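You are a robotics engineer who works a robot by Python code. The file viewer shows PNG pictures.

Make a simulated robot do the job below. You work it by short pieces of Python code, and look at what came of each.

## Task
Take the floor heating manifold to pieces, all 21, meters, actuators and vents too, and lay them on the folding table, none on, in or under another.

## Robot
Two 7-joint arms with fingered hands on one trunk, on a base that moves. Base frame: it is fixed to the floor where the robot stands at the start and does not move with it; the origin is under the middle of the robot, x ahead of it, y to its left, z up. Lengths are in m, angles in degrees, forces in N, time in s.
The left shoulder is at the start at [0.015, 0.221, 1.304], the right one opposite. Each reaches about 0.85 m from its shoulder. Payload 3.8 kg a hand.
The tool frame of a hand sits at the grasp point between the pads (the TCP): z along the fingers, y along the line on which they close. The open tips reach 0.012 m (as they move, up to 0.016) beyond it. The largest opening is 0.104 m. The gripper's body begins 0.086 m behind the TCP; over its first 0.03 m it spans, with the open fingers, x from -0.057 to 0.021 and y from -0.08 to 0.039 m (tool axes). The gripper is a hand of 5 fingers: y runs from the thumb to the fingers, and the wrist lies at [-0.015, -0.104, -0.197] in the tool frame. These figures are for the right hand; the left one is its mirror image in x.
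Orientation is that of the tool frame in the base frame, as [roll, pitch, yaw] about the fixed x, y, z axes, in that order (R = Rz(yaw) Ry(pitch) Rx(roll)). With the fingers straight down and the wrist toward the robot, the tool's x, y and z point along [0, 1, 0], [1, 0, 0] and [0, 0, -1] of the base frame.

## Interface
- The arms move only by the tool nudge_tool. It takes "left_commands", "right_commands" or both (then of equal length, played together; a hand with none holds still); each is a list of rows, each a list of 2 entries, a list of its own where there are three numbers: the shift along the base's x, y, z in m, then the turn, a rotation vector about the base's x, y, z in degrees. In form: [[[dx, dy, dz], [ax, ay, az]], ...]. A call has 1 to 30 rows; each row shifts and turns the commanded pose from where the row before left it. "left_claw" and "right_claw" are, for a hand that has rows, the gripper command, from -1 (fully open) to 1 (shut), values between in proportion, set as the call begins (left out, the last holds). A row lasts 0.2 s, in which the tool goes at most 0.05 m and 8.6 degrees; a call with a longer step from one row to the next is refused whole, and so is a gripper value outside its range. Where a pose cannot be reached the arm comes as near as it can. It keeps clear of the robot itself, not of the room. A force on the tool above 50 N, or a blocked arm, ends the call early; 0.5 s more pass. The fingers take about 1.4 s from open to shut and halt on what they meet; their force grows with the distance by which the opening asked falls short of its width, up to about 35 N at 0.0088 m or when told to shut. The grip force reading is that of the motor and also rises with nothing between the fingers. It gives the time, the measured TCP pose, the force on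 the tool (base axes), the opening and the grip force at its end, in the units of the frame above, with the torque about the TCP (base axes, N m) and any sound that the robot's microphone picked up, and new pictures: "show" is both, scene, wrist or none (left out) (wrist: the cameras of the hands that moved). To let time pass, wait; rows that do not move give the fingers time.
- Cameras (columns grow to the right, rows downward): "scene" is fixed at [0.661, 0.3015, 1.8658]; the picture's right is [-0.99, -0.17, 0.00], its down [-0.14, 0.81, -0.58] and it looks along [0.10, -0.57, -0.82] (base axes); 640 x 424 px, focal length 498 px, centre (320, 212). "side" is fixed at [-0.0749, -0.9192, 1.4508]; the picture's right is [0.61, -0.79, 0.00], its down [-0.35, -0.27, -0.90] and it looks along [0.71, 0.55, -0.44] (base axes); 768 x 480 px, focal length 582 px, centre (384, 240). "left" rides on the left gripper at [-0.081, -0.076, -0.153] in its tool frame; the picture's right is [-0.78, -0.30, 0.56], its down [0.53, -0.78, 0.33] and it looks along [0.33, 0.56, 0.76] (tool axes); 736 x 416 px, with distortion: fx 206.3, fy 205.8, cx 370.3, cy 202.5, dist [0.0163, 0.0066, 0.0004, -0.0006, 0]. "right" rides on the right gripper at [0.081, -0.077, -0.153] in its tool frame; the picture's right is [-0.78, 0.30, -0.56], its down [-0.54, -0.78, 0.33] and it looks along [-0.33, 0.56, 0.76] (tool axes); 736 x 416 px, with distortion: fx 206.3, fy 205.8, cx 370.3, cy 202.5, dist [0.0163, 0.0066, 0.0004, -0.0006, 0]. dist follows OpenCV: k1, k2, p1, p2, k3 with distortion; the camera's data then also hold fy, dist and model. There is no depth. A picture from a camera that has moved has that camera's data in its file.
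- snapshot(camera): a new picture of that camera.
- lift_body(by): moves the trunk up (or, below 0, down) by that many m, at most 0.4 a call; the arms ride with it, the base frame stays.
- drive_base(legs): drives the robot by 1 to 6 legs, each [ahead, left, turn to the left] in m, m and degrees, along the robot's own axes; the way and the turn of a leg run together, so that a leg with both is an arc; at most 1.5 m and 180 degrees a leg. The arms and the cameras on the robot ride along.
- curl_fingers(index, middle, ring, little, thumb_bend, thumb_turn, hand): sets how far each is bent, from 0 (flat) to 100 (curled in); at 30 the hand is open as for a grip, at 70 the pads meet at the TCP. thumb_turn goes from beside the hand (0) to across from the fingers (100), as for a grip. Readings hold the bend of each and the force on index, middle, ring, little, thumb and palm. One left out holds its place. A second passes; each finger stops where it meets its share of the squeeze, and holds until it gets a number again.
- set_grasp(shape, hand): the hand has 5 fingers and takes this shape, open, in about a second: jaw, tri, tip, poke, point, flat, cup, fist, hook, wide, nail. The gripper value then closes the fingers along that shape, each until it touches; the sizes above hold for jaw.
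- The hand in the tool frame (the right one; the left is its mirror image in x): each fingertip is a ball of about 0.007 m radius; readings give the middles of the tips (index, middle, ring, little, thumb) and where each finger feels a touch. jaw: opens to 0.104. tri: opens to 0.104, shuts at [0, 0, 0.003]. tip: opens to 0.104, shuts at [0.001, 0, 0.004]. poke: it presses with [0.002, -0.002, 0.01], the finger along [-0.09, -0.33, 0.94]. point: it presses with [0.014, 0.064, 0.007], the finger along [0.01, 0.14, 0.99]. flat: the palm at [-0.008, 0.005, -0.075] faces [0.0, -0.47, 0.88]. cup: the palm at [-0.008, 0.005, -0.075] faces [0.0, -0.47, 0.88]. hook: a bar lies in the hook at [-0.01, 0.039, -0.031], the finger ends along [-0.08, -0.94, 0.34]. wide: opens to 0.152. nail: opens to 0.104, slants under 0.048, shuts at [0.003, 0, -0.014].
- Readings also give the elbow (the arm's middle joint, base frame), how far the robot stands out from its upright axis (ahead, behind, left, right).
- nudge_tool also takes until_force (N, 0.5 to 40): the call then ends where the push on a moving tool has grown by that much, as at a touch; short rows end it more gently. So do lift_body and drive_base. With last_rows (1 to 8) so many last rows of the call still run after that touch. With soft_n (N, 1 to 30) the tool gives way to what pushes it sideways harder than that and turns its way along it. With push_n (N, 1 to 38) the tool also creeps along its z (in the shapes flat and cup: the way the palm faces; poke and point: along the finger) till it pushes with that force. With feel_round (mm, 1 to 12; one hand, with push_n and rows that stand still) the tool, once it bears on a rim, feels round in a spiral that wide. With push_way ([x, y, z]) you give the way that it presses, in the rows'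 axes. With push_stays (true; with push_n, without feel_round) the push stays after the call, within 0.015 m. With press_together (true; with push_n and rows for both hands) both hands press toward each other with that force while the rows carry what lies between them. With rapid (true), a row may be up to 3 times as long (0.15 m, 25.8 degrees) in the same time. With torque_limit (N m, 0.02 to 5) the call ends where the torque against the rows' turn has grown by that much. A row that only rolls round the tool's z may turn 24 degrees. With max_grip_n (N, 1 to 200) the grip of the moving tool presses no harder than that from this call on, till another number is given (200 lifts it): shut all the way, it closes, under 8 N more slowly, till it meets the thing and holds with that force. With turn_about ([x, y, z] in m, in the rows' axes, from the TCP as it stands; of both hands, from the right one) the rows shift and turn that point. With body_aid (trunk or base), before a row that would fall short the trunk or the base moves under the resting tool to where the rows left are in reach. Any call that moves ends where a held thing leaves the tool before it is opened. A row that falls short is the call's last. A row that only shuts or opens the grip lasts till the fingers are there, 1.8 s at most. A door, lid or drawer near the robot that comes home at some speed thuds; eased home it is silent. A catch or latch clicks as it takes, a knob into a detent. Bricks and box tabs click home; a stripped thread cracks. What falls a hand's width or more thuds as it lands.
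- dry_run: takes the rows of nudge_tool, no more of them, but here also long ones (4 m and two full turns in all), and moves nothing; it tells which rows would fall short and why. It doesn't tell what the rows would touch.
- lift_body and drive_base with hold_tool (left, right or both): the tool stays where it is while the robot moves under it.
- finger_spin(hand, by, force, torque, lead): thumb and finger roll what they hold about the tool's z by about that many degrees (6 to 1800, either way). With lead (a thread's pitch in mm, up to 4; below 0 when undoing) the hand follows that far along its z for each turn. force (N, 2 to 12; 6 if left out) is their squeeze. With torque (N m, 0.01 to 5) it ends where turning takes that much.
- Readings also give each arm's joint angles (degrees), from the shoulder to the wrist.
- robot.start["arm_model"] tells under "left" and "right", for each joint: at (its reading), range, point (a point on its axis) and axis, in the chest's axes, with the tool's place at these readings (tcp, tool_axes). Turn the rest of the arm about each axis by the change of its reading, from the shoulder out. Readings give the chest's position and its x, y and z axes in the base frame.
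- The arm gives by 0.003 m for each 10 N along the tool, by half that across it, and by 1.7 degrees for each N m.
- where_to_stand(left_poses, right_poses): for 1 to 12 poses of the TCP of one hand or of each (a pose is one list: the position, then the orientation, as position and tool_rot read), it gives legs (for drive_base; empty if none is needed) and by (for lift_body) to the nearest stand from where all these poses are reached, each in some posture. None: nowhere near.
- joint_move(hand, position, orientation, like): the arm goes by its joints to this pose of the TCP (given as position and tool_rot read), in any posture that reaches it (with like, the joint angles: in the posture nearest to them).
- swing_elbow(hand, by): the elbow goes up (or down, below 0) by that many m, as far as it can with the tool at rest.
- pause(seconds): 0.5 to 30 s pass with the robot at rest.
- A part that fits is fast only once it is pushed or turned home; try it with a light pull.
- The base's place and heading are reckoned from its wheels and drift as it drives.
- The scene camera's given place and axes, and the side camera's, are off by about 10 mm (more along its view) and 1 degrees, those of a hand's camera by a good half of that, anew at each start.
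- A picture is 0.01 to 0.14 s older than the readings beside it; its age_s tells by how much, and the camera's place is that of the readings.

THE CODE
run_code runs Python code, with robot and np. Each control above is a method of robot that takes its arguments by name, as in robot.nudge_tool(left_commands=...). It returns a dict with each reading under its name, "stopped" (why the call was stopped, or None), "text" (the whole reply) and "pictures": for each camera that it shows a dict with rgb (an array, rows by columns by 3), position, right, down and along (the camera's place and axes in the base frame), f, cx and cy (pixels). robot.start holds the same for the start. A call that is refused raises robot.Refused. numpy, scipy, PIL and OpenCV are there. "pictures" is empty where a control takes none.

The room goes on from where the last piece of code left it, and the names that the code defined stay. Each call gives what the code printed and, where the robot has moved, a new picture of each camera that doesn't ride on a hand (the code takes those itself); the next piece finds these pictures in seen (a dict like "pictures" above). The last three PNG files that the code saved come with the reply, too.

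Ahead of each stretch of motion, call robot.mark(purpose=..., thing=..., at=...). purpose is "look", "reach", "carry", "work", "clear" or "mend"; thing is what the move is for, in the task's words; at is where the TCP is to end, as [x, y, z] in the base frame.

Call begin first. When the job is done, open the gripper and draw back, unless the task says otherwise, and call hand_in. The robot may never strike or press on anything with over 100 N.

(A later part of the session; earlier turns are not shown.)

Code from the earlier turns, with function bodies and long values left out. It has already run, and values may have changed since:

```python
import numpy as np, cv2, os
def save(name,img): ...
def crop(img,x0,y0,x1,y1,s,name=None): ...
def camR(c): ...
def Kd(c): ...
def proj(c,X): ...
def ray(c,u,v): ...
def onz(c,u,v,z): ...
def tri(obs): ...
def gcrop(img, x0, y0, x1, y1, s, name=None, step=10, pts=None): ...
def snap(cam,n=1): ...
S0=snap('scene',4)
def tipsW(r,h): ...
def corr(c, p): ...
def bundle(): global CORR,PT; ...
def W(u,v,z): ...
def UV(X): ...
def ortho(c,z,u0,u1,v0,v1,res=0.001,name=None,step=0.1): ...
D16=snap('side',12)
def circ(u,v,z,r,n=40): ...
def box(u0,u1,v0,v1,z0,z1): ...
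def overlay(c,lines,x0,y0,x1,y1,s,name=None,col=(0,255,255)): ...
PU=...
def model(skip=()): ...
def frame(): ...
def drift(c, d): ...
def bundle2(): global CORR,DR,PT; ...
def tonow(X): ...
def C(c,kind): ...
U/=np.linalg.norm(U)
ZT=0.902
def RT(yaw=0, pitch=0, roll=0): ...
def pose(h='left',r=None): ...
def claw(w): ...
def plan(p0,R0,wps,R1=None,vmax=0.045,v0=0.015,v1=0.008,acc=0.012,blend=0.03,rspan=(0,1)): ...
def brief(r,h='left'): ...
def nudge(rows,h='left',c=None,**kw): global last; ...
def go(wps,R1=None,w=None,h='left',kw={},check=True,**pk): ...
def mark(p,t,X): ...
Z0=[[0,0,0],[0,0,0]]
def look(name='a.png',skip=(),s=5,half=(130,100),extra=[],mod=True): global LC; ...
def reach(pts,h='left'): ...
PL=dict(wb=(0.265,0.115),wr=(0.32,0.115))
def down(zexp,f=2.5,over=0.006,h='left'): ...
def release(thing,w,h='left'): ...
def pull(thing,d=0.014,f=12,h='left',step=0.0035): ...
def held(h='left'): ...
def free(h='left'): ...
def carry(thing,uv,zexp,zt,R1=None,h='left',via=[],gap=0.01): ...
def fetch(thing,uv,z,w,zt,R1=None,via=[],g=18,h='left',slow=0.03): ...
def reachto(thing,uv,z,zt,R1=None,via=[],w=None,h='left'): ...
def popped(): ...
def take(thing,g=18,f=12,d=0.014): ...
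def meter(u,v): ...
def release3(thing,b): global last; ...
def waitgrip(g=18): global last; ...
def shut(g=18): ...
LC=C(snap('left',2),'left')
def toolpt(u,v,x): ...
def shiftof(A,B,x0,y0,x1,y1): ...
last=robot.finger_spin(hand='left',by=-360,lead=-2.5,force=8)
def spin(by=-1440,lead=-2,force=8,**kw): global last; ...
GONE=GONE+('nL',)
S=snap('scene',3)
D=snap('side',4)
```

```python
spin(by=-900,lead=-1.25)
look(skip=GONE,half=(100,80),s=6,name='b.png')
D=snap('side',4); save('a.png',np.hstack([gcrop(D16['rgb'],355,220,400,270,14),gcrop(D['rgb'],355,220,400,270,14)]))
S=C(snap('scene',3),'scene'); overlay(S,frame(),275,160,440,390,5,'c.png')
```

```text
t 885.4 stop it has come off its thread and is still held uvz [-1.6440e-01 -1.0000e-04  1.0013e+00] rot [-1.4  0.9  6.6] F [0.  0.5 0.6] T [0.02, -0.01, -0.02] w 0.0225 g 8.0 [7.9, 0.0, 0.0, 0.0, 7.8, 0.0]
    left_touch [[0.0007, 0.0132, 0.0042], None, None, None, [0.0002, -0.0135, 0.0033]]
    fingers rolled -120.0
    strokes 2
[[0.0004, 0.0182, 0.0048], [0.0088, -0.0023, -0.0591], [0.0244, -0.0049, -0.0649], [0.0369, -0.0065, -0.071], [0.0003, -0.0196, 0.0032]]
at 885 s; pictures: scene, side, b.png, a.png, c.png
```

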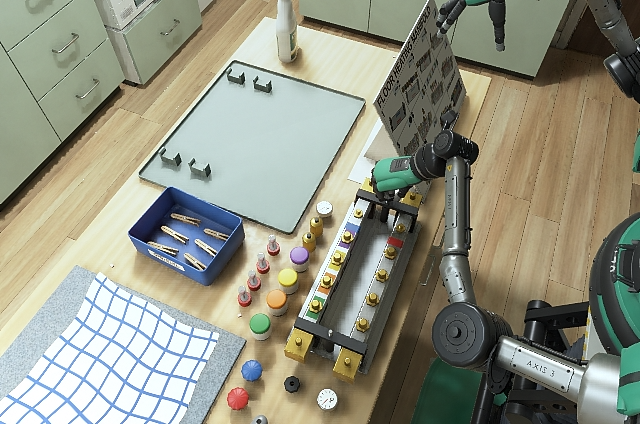

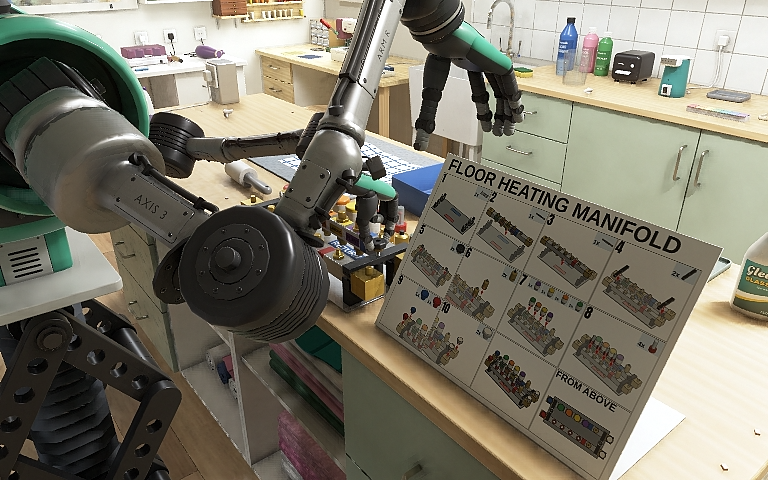

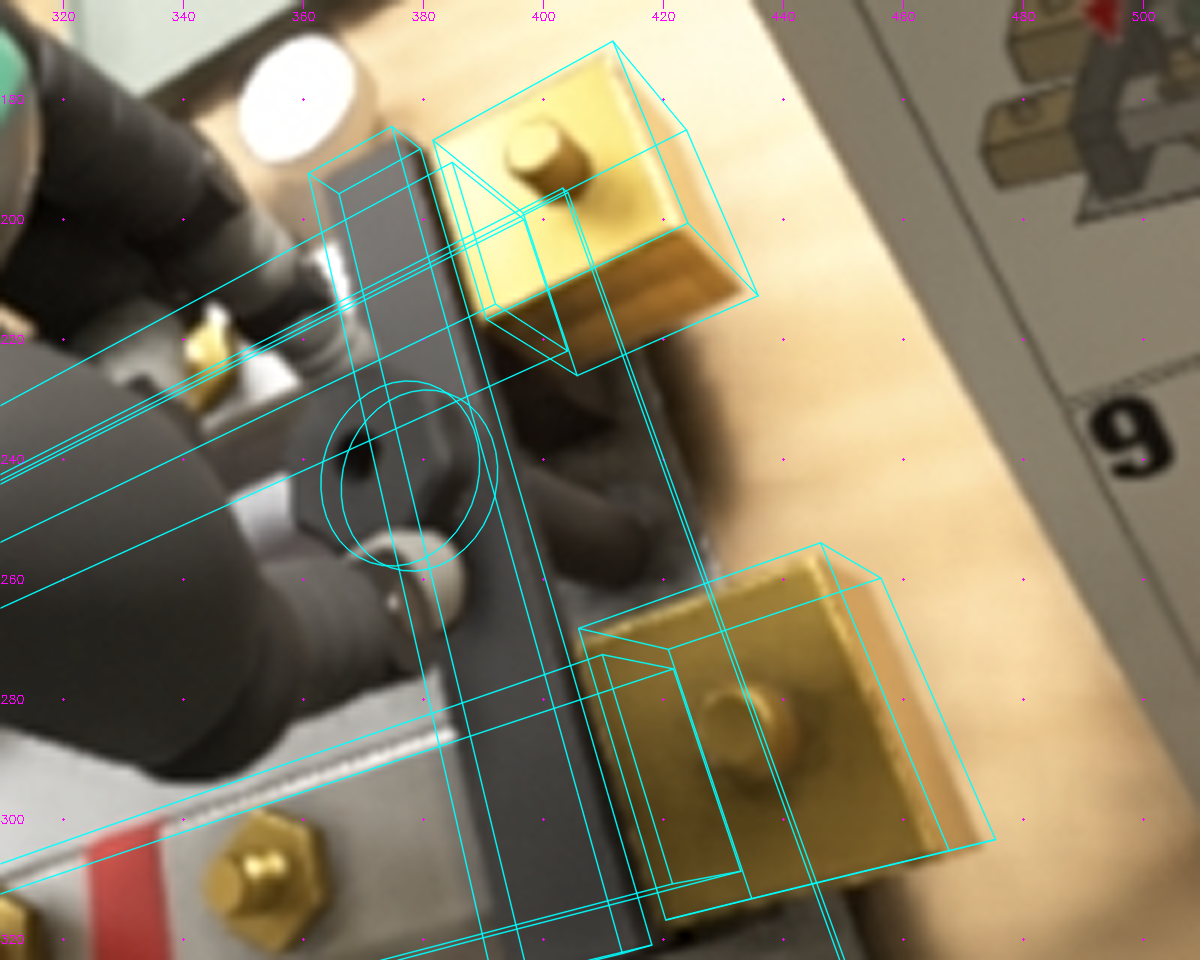

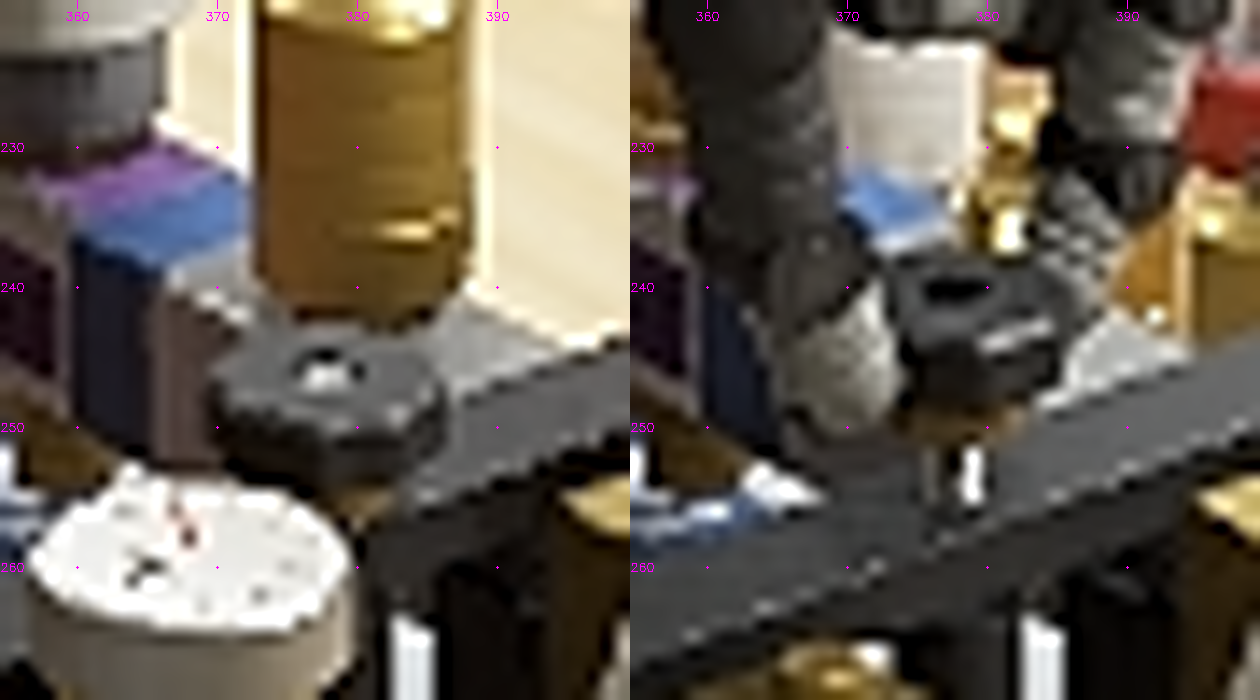

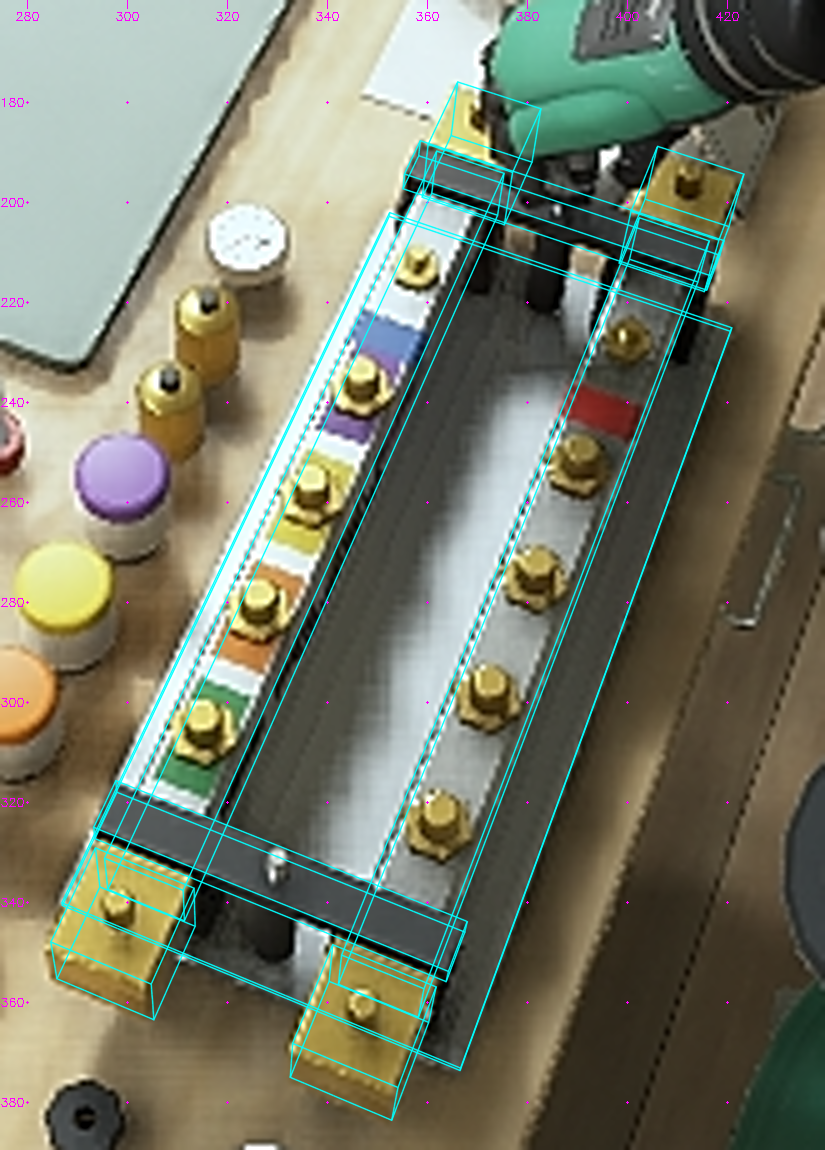

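```python
PL['nR']=(0.30,0.035)
p,_=pose(); mark('carry','clamp nut',W(*PL['nR'],0.9175))
go([np.r_[p[:2],1.045],W(*PL['nR'],1.04),W(*PL['nR'],0.929)],RT(),blend=0.022,rspan=(0.15,0.7),v0=0.006)
assert held()
down(0.917)
print(UV(last['left_elbow']),last['left_joint angles'])
look(mod=False,half=(150,130),s=4)
```

```text
t 889.2 stop None uvz [0.3003 0.0351 0.9277] rot [-0.1 -0.1  0.3] F [0.4 0.6 0.4] T [0.01, 0.01, 0.0] w 0.0214 g 15.7 [15.3, 0.0, 0.1, 0.0, 15.2, 0.0]
    left_touch [[-0.0002, 0.0158, 0.0039], None, None, None, [-0.0009, -0.0132, 0.003]]
    left joints allow a turn about the tool's z of [170.0, -150.0]
t 890.9 stop stopped in row 5 (left hand): the force on the tool changed by as much as was asked; the commanded pose now lies on the row's line, as far along as the tool got uvz [0.3009 0.0338 0.9159] rot [-0.1 -0.2  0.2] F [-0.1 -0.6  1.5] T [0.01, 0.0, 0.0] w 0.0214 g 15.9 [15.2, 0.0, 0.1, 0.0, 15.4, 0.0]
    left_touch [[-0.0004, 0.0148, 0.0038], None, None, None, [0.0003, -0.014, 0.0027]]
    left joints allow a turn about the tool's z of [140.0, -160.0]
    stopped in row 5 (left hand) the force on the tool changed by as much as was asked; the commanded pose now lies on the row's line, as far along as the tool got
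[ 0.47457938 -0.34738291  1.1938    ] [38.6, 64.3, -58.1, 102.2, 39.2, -49.4, 47.4]
at 891 s; pictures: scene, side, a.png
```

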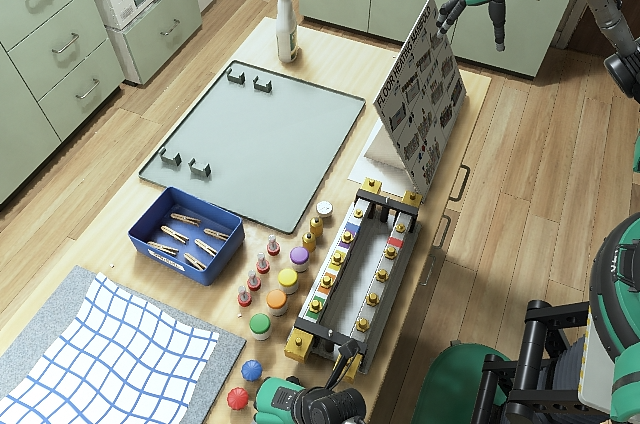

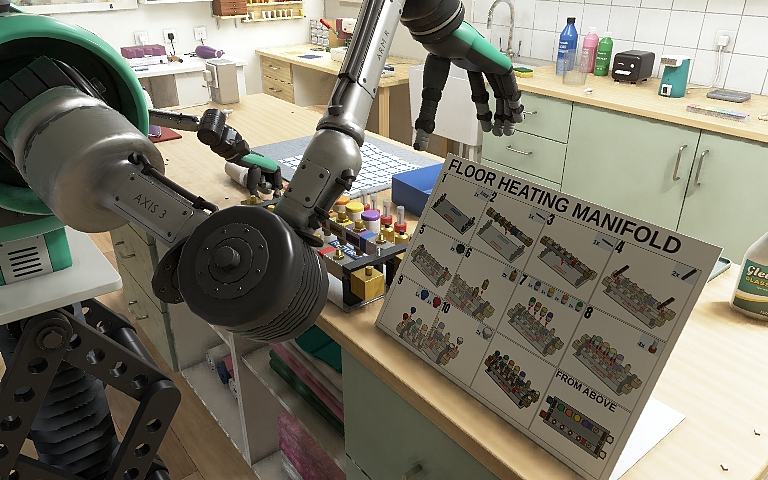

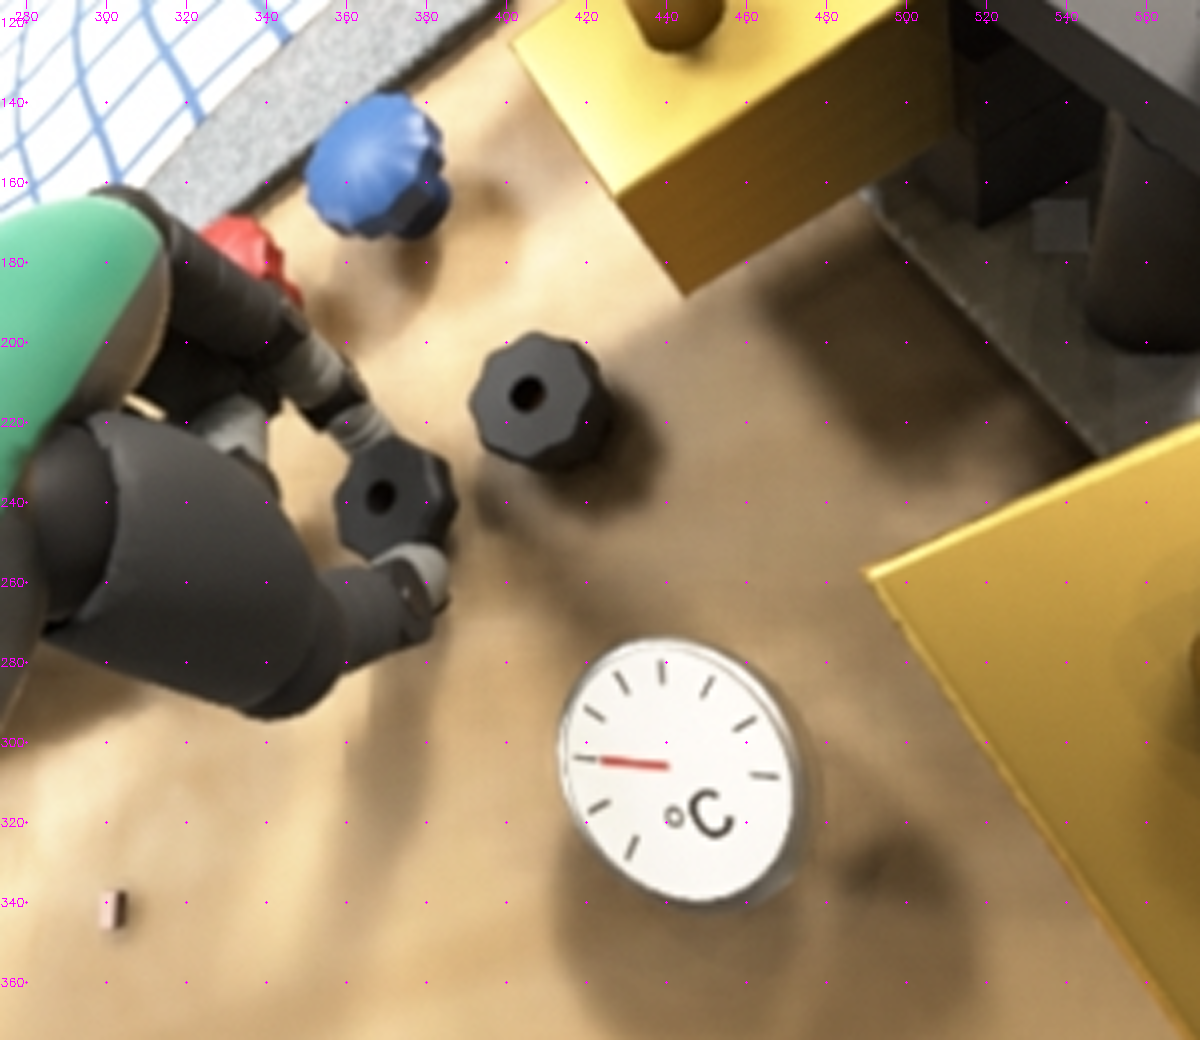

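```python
PU2=dict(cL=(0.1646,-0.0003),cR=(-0.1652,-0.0003)); PL.update(cL=(0.34,-0.033),cR=(0.385,-0.033))
print(reach([(W(0.3,0.034,1.02),RT(-30)),(W(*PU2['cL'],1.02),RT(-90)),(W(*PU2['cL'],0.975),RT(-90)),(W(*PU2['cL'],1.02),RT(-90)),(W(*PL['cL'],1.02),RT(-90)),(W(*PL['cL'],0.908),RT(-90)),(W(*PL['cL'],1.02),RT(-90)),(W(*PU2['cR'],1.02),RT(-90)),(W(*PU2['cR'],0.975),RT(-90)),(W(*PU2['cR'],1.02),RT(-90)),(W(*PL['cR'],1.02),RT(-90)),(W(*PL['cR'],0.908),RT(-90))]))
release('clamp nut',0.042)
assert max(last['left_finger forces'])<0.6
p,_=pose(); mark('reach','left clamp',W(*PU2['cL'],0.976))
go([np.r_[p[:2],1.03],W(*PU2['cL'],1.03)],RT(-90),blend=0.04,rspan=(0.25,1.0))
last=robot.set_grasp(shape='tri',hand='left'); brief(last)
GONE=GONE+('nR',)
look(skip=GONE,half=(150,130),s=4,name='b.png')
```

```text
every row is in reach
t 892.6 stop None uvz [0.3011 0.0338 0.9154] rot [-0.1 -0.1  0.2] F [ 0.6 -0.5 -0.1] T [-0.01, -0.01, -0.01] w 0.0422 g 0.1 [0.1, 0.0, 0.0, 0.1, 0.1, 0.1]
    left_mean force [0.01, -0.07, 0.31]
    right_mean force [-0.04, 0.03, 0.07]
    left joints allow a turn about the tool's z of [140.0, -160.0]
t 896.0 stop None uvz [ 1.6300e-01 -3.0000e-04  1.0299e+00] rot [ -0.2  -0.3 -90.2] F [-0.1  0.4 -0.2] T [0.0, 0.05, -0.02] w 0.0422 g 0.2 [0.1, 0.0, 0.0, 0.0, 0.1, 0.0]
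    left joints allow a turn about the tool's z of [130.0, -200.0]
t 896.9 stop None uvz [ 1.6330e-01 -4.0000e-04  1.0297e+00] rot [ -0.3  -0.2 -89.9] F [-0.4  0.7  0.1] T [-0.02, 0.01, -0.01] w 0.0954 g 0.1 [0.0, 0.0, 0.0, 0.0, 0.0, 0.0]
at 897 s; pictures: scene, side, b.png
```

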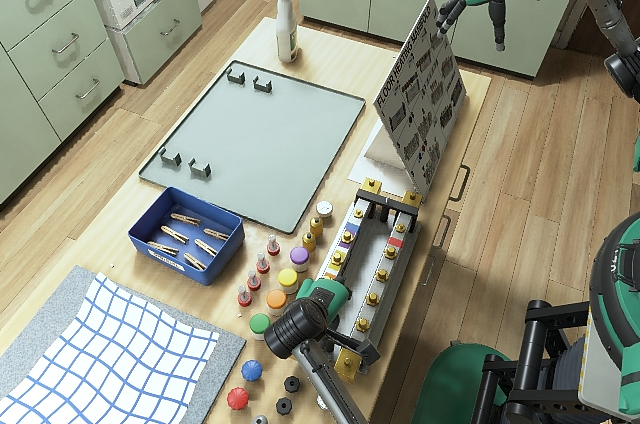

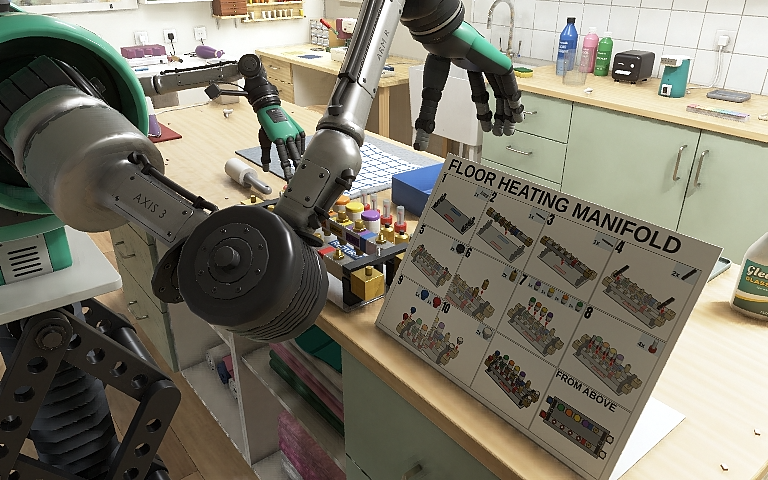

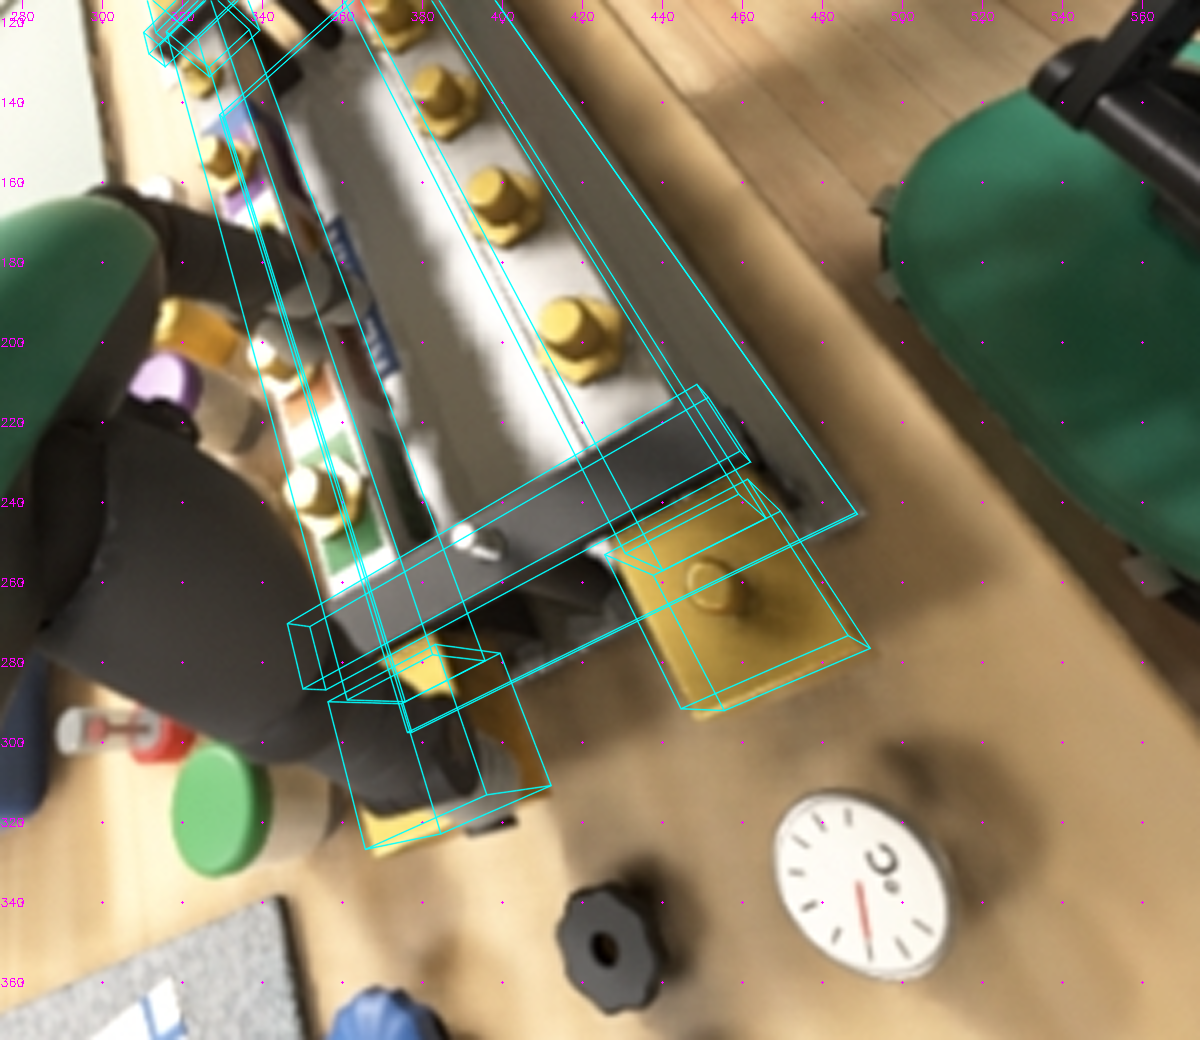

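```python
print(UV(onz(LC,390,248.5,0.992)))
PU2['cL']=(0.1652,-0.0005)
go([W(*PU2['cL'],0.976)],RT(-90),w=0.038,vmax=0.014,v0=0.008,v1=0.006)
shut(18)
pull('left clamp',d=0.024,f=10,step=0.004)
look(skip=GONE,half=(150,130),s=4,name='b.png',mod=False)
```

```text
[ 0.16408626 -0.00112782  0.992     ]
t 900.4 stop None uvz [ 1.669e-01 -5.000e-04  9.755e-01] rot [  0.1   0.3 -90. ] F [0.1 0.6 0.1] T [0.01, -0.04, 0.02] w 0.0396 g 4.3 [0.0, 0.0, 0.0, 0.0, 0.0, 0.0]
    left joints allow a turn about the tool's z of [120.0, -210.0]
t 902.3 stop None uvz [1.654e-01 1.000e-04 9.757e-01] rot [  0.1   0.2 -90. ] F [-1.5  0.   0. ] T [0.0, 0.02, -0.04] w 0.0162 g 18.1 [9.1, 7.7, 0.0, 0.0, 15.6, 0.1]
    left_mean force [-0.1, -0.49, 0.34]
    left_touch [[-0.0091, 0.0108, 0.0039], [0.009, 0.0112, 0.0031], None, None, [-0.0009, -0.0089, 0.0024]]
    right_mean force [0.16, -0.27, -0.15]
    left joints allow a turn about the tool's z of [120.0, -210.0]
t 903.8 stop None uvz [1.6560e-01 2.0000e-04 1.0012e+00] rot [  0.1   0.2 -90. ] F [ 0.5 -0.1 -0.2] T [0.01, 0.02, 0.01] w 0.017 g 18.0 [8.8, 7.0, 0.0, 0.0, 15.9, 0.0]
    left_touch [[-0.0082, 0.0109, 0.0043], [0.0091, 0.0111, 0.0034], None, None, [-0.0004, -0.0089, 0.002]]
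    left joints allow a turn about the tool's z of [130.0, -200.0]
at 904 s; pictures: scene, side, b.png
```

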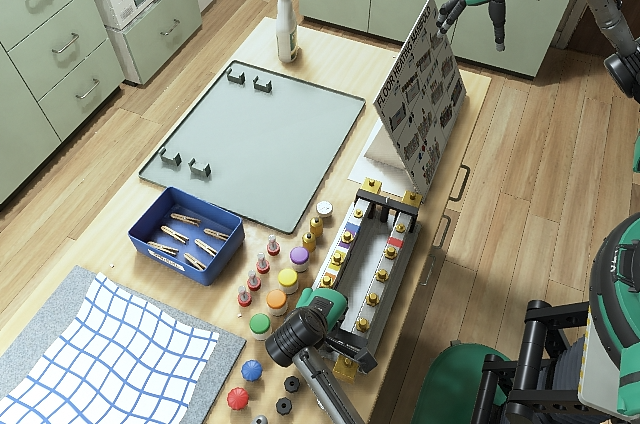

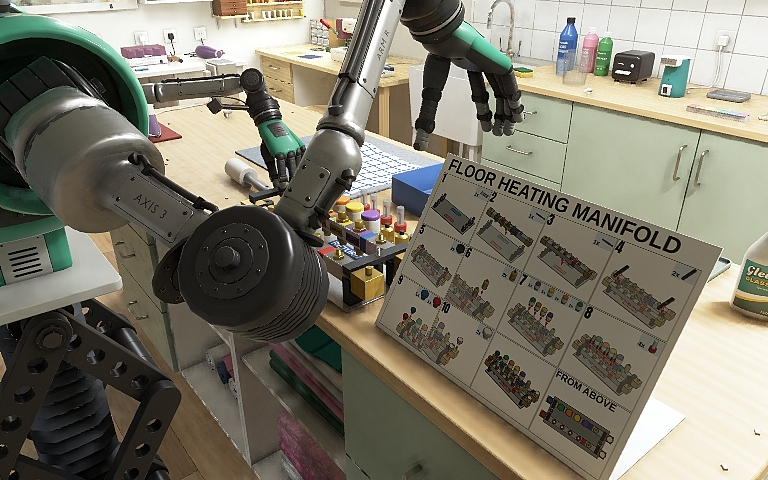

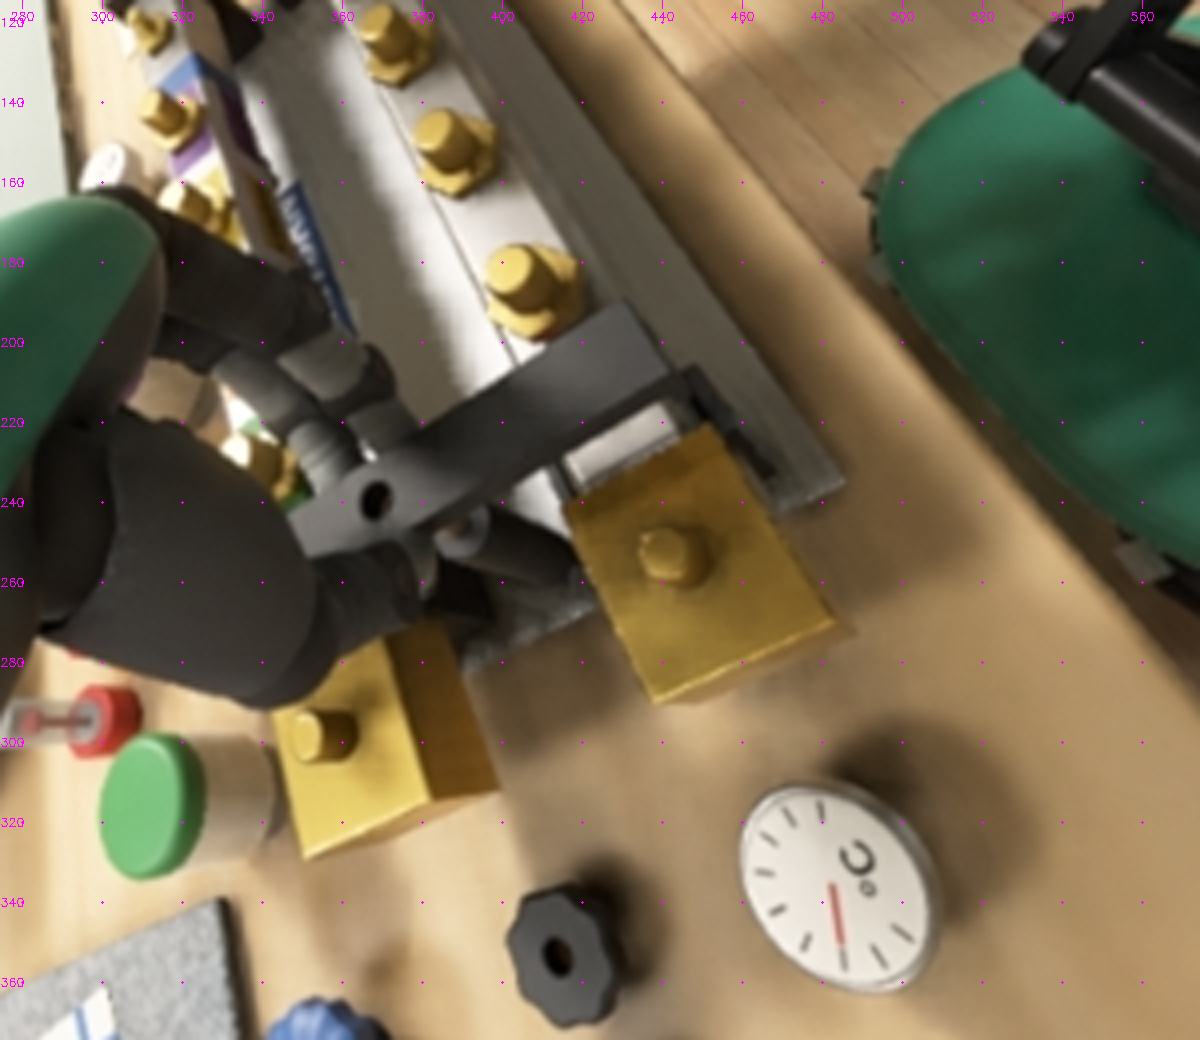

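```python
print([UV(onz(LC,*q,ZT)).round(3) for q in[(430,118),(495,185),(565,262)]], UV(onz(LC,430,189,1.0015)).round(3),UV(onz(LC,442,204,1.0015)).round(3))
PL.update(cL=(0.34,-0.034),cR=(0.385,-0.034))
carry('left clamp',PL['cL'],0.9115,1.03,RT(-90))
print(last['left_touch'])
look(mod=False,half=(150,130),s=4)
```

```text
[array([-0.009, -0.118,  0.902]), array([ 0.139, -0.124,  0.902]), array([ 0.232, -0.124,  0.902])] [ 0.155 -0.069  1.002] [ 0.172 -0.071  1.002]
t 906.1 stop None uvz [ 0.3403 -0.0345  0.92  ] rot [ -0.    0.2 -90. ] F [ 0.  -0.8 -0.7] T [0.02, 0.06, -0.01] w 0.017 g 17.6 [9.0, 7.1, 0.1, 0.0, 15.9, 0.0]
    left_touch [[-0.008, 0.0119, 0.0041], [0.0089, 0.0114, 0.0029], None, None, [0.0014, -0.0087, 0.0016]]
    left joints allow a turn about the tool's z of [100.0, -60.0]
t 907.2 stop stopped in row 3 (left hand): the force on the tool changed by as much as was asked; the commanded pose now lies on the row's line, as far along as the tool got uvz [ 0.3398 -0.0344  0.9151] rot [  0.1   0.3 -90. ] F [ 0.6  0.2 -0.1] T [0.0, -0.01, 0.01] w 0.0173 g 18.5 [8.9, 7.2, 0.0, 0.0, 16.0, 0.0]
    left_touch [[-0.0086, 0.0096, 0.0022], [0.0089, 0.0105, 0.0035], None, None, [0.0006, -0.01, 0.0014]]
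    left joints allow a turn about the tool's z of [100.0, -60.0]
    stopped in row 3 (left hand) the force on the tool changed by as much as was asked; the commanded pose now lies on the row's line, as far along as the tool got
[[-0.0086, 0.0096, 0.0022], [0.0089, 0.0105, 0.0035], None, None, [0.0006, -0.01, 0.0014]]
at 907 s; pictures: scene, side, a.png
```

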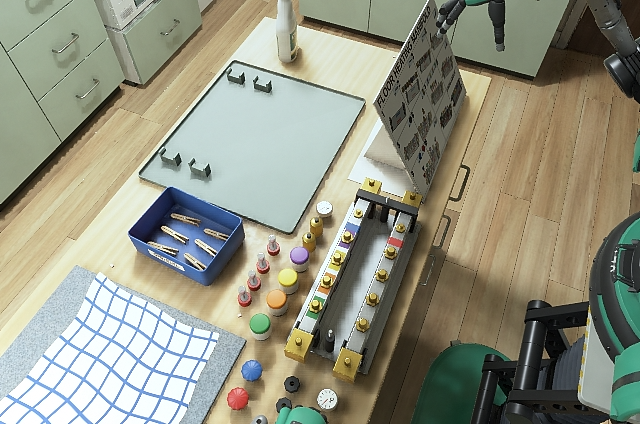

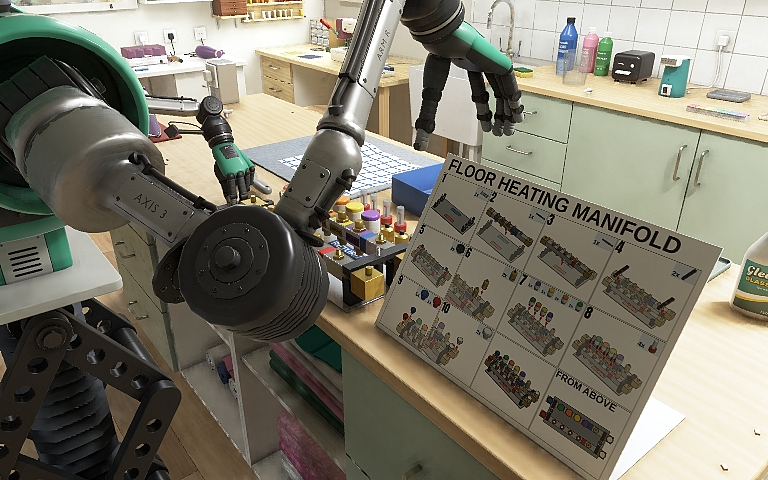

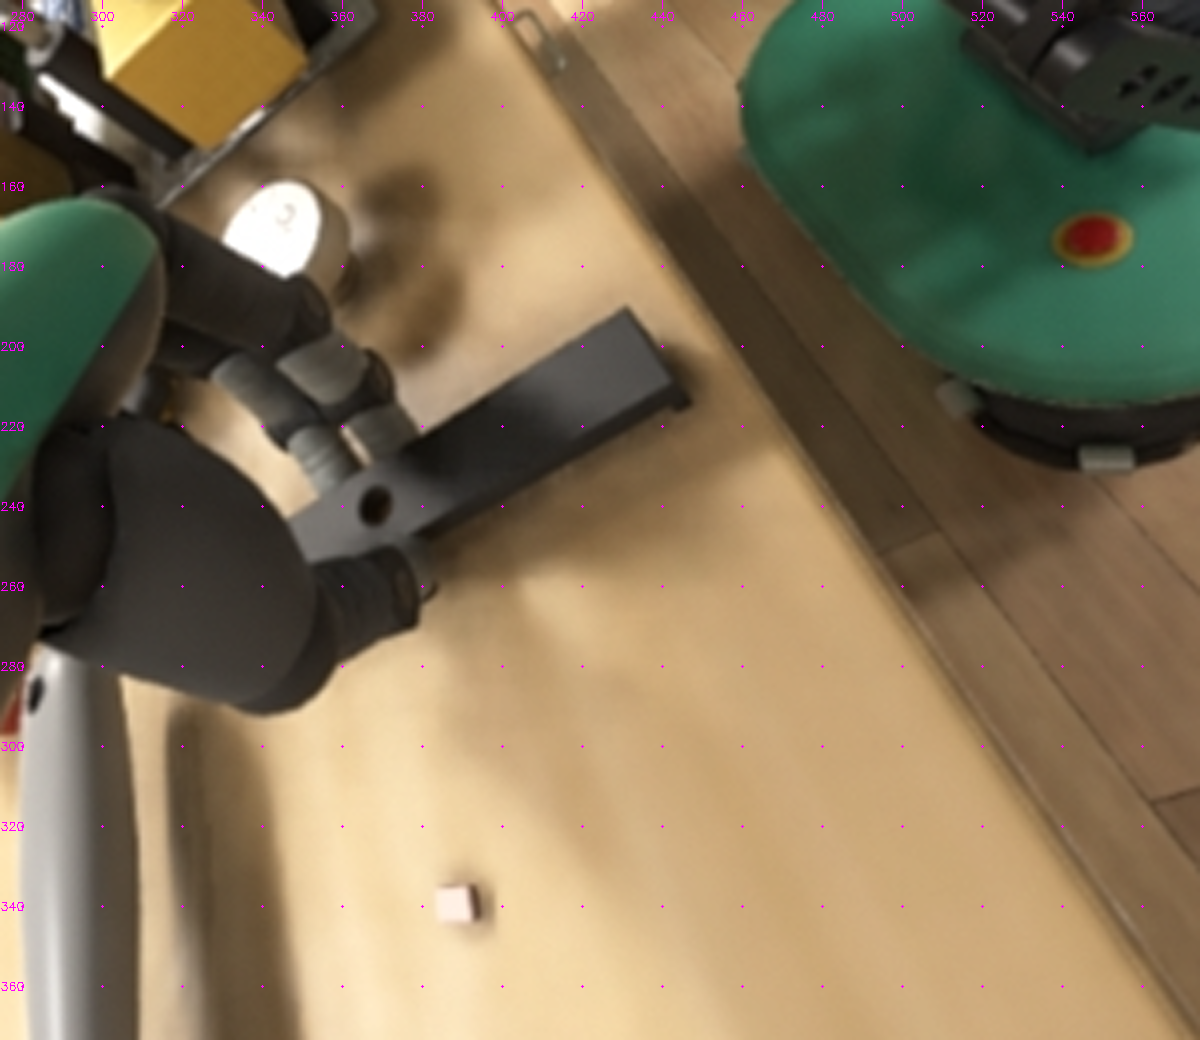

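```python
release('left clamp',0.038)
reachto('right clamp',PU2['cR'],0.976,1.03,RT(-90))
look(skip=GONE,half=(150,130),s=4,name='b.png')
```

```text
t 908.9 stop None uvz [ 0.3422 -0.0358  0.9155] rot [  0.1   0.2 -90. ] F [0.  0.1 0.4] T [0.02, 0.01, -0.02] w 0.0383 g 0.1 [0.0, 0.1, 0.0, 0.1, 0.1, 0.0]
    left_mean force [-0.14, 0.15, 0.0]
    right_mean force [0.15, -0.05, -0.06]
    left joints allow a turn about the tool's z of [100.0, -60.0]
t 912.9 stop None uvz [-1.675e-01  4.000e-04  9.754e-01] rot [  0.3  -0.2 -90.1] F [-0.8 -0.1  0.4] T [-0.02, -0.03, -0.04] w 0.0386 g 0.1 [0.1, 0.0, 0.1, 0.1, 0.1, 0.0]
    left joints allow a turn about the tool's z of [30.0, -120.0]
at 913 s; pictures: scene, side, b.png
```

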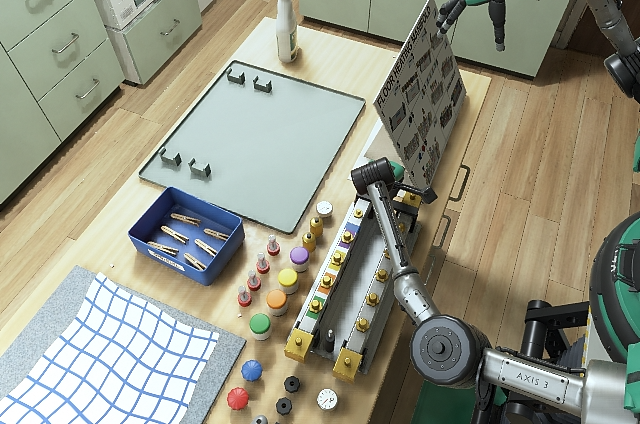

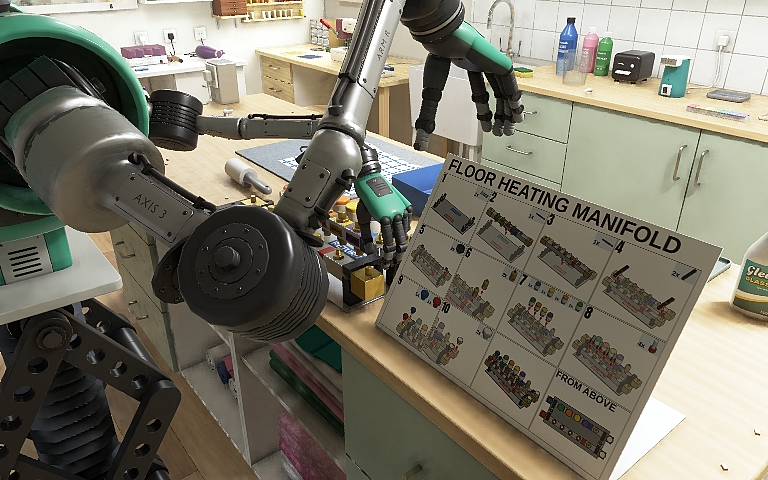

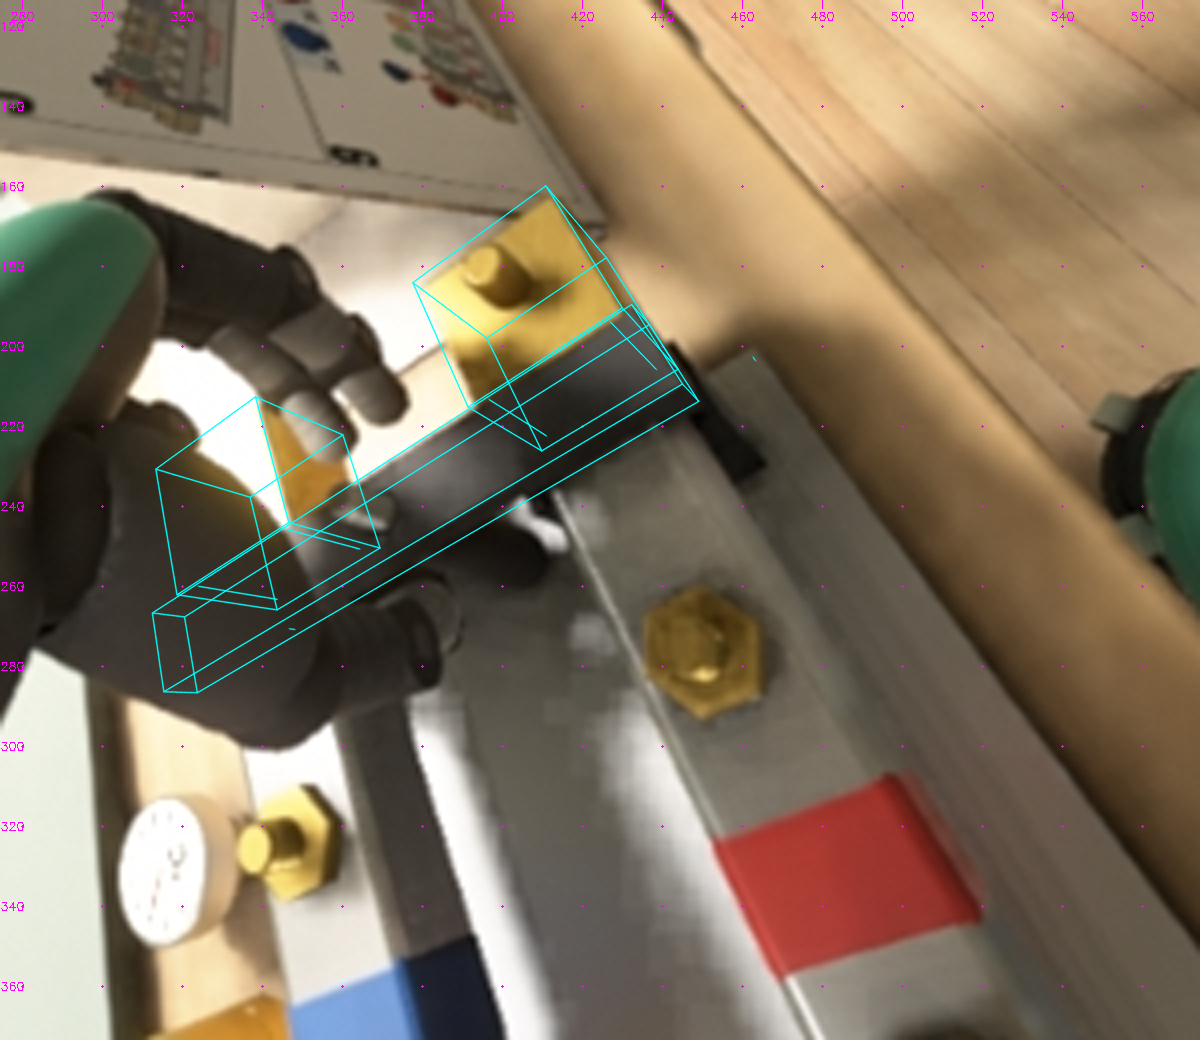

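```python
nudge([[[float(x) for x in 0.002*U],[0,0,0]]]+[Z0]*6,c=1,max_grip_n=18); waitgrip()
pull('right clamp',d=0.024,f=10,step=0.004)
look(mod=False,half=(150,130),s=4,name='b.png')
assert free() and last['stopped'] is None
carry('right clamp',(0.385,-0.033),0.915,1.035,RT(-90))
look(mod=False,half=(150,130),s=4)
```

```text
t 914.8 stop None uvz [-1.655e-01  3.000e-04  9.742e-01] rot [  0.2  -0.4 -90.1] F [-1.8 -0.8 -0.5] T [-0.01, 0.02, -0.02] w 0.0142 g 18.2 [9.8, 8.0, 0.2, 0.0, 16.1, 0.0]
    left_mean force [-0.19, -0.77, 0.33]
    left_touch [[-0.0083, 0.0093, 0.0046], [0.0084, 0.0092, 0.0044], None, None, [-0.0004, -0.0113, 0.0028]]
    right_mean force [0.16, 0.11, 0.26]
    left joints allow a turn about the tool's z of [30.0, -120.0]
t 916.3 stop None uvz [-0.1648  0.0013  0.9995] rot [  0.2  -0.3 -90.1] F [-1.7 -0.8 -0.4] T [-0.03, -0.01, -0.01] w 0.0143 g 18.3 [9.7, 8.1, 0.1, 0.0, 16.4, 0.0]
    left_touch [[-0.009, 0.0091, 0.0039], [0.0081, 0.0094, 0.0051], None, None, [0.0004, -0.0111, 0.0037]]
    left joints allow a turn about the tool's z of [30.0, -120.0]
t 920.5 stop None uvz [ 0.384  -0.0326  0.9254] rot [  0.    0.2 -90. ] F [-0.1  0.4 -1.6] T [-0.01, -0.02, 0.01] w 0.0143 g 17.9 [9.0, 7.8, 0.0, 0.1, 16.8, 0.1]
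    left_touch [[-0.0085, 0.0089, 0.0036], [0.0072, 0.0096, 0.0032], None, None, [-0.0001, -0.0109, 0.0029]]
    left joints allow a turn about the tool's z of [90.0, -60.0]
t 922.1 stop stopped in row 5 (left hand): the force on the tool changed by as much as was asked; the commanded pose now lies on the row's line, as far along as the tool got uvz [ 0.3855 -0.034   0.9152] rot [ -0.  -0. -90.] F [ 0.4 -0.6  0.1] T [0.0, 0.03, 0.02] w 0.0141 g 17.4 [9.2, 7.3, 0.0, 0.1, 16.7, 0.0]
    left_touch [[-0.008, 0.0099, 0.0041], [0.0089, 0.009, 0.0043], None, None, [-0.0006, -0.011, 0.0022]]
    left joints allow a turn about the tool's z of [90.0, -60.0]
    stopped in row 5 (left hand) the force on the tool changed by as much as was asked; the commanded pose now lies on the row's line, as far along as the tool got
at 922 s; pictures: scene, side, b.png, a.png
```

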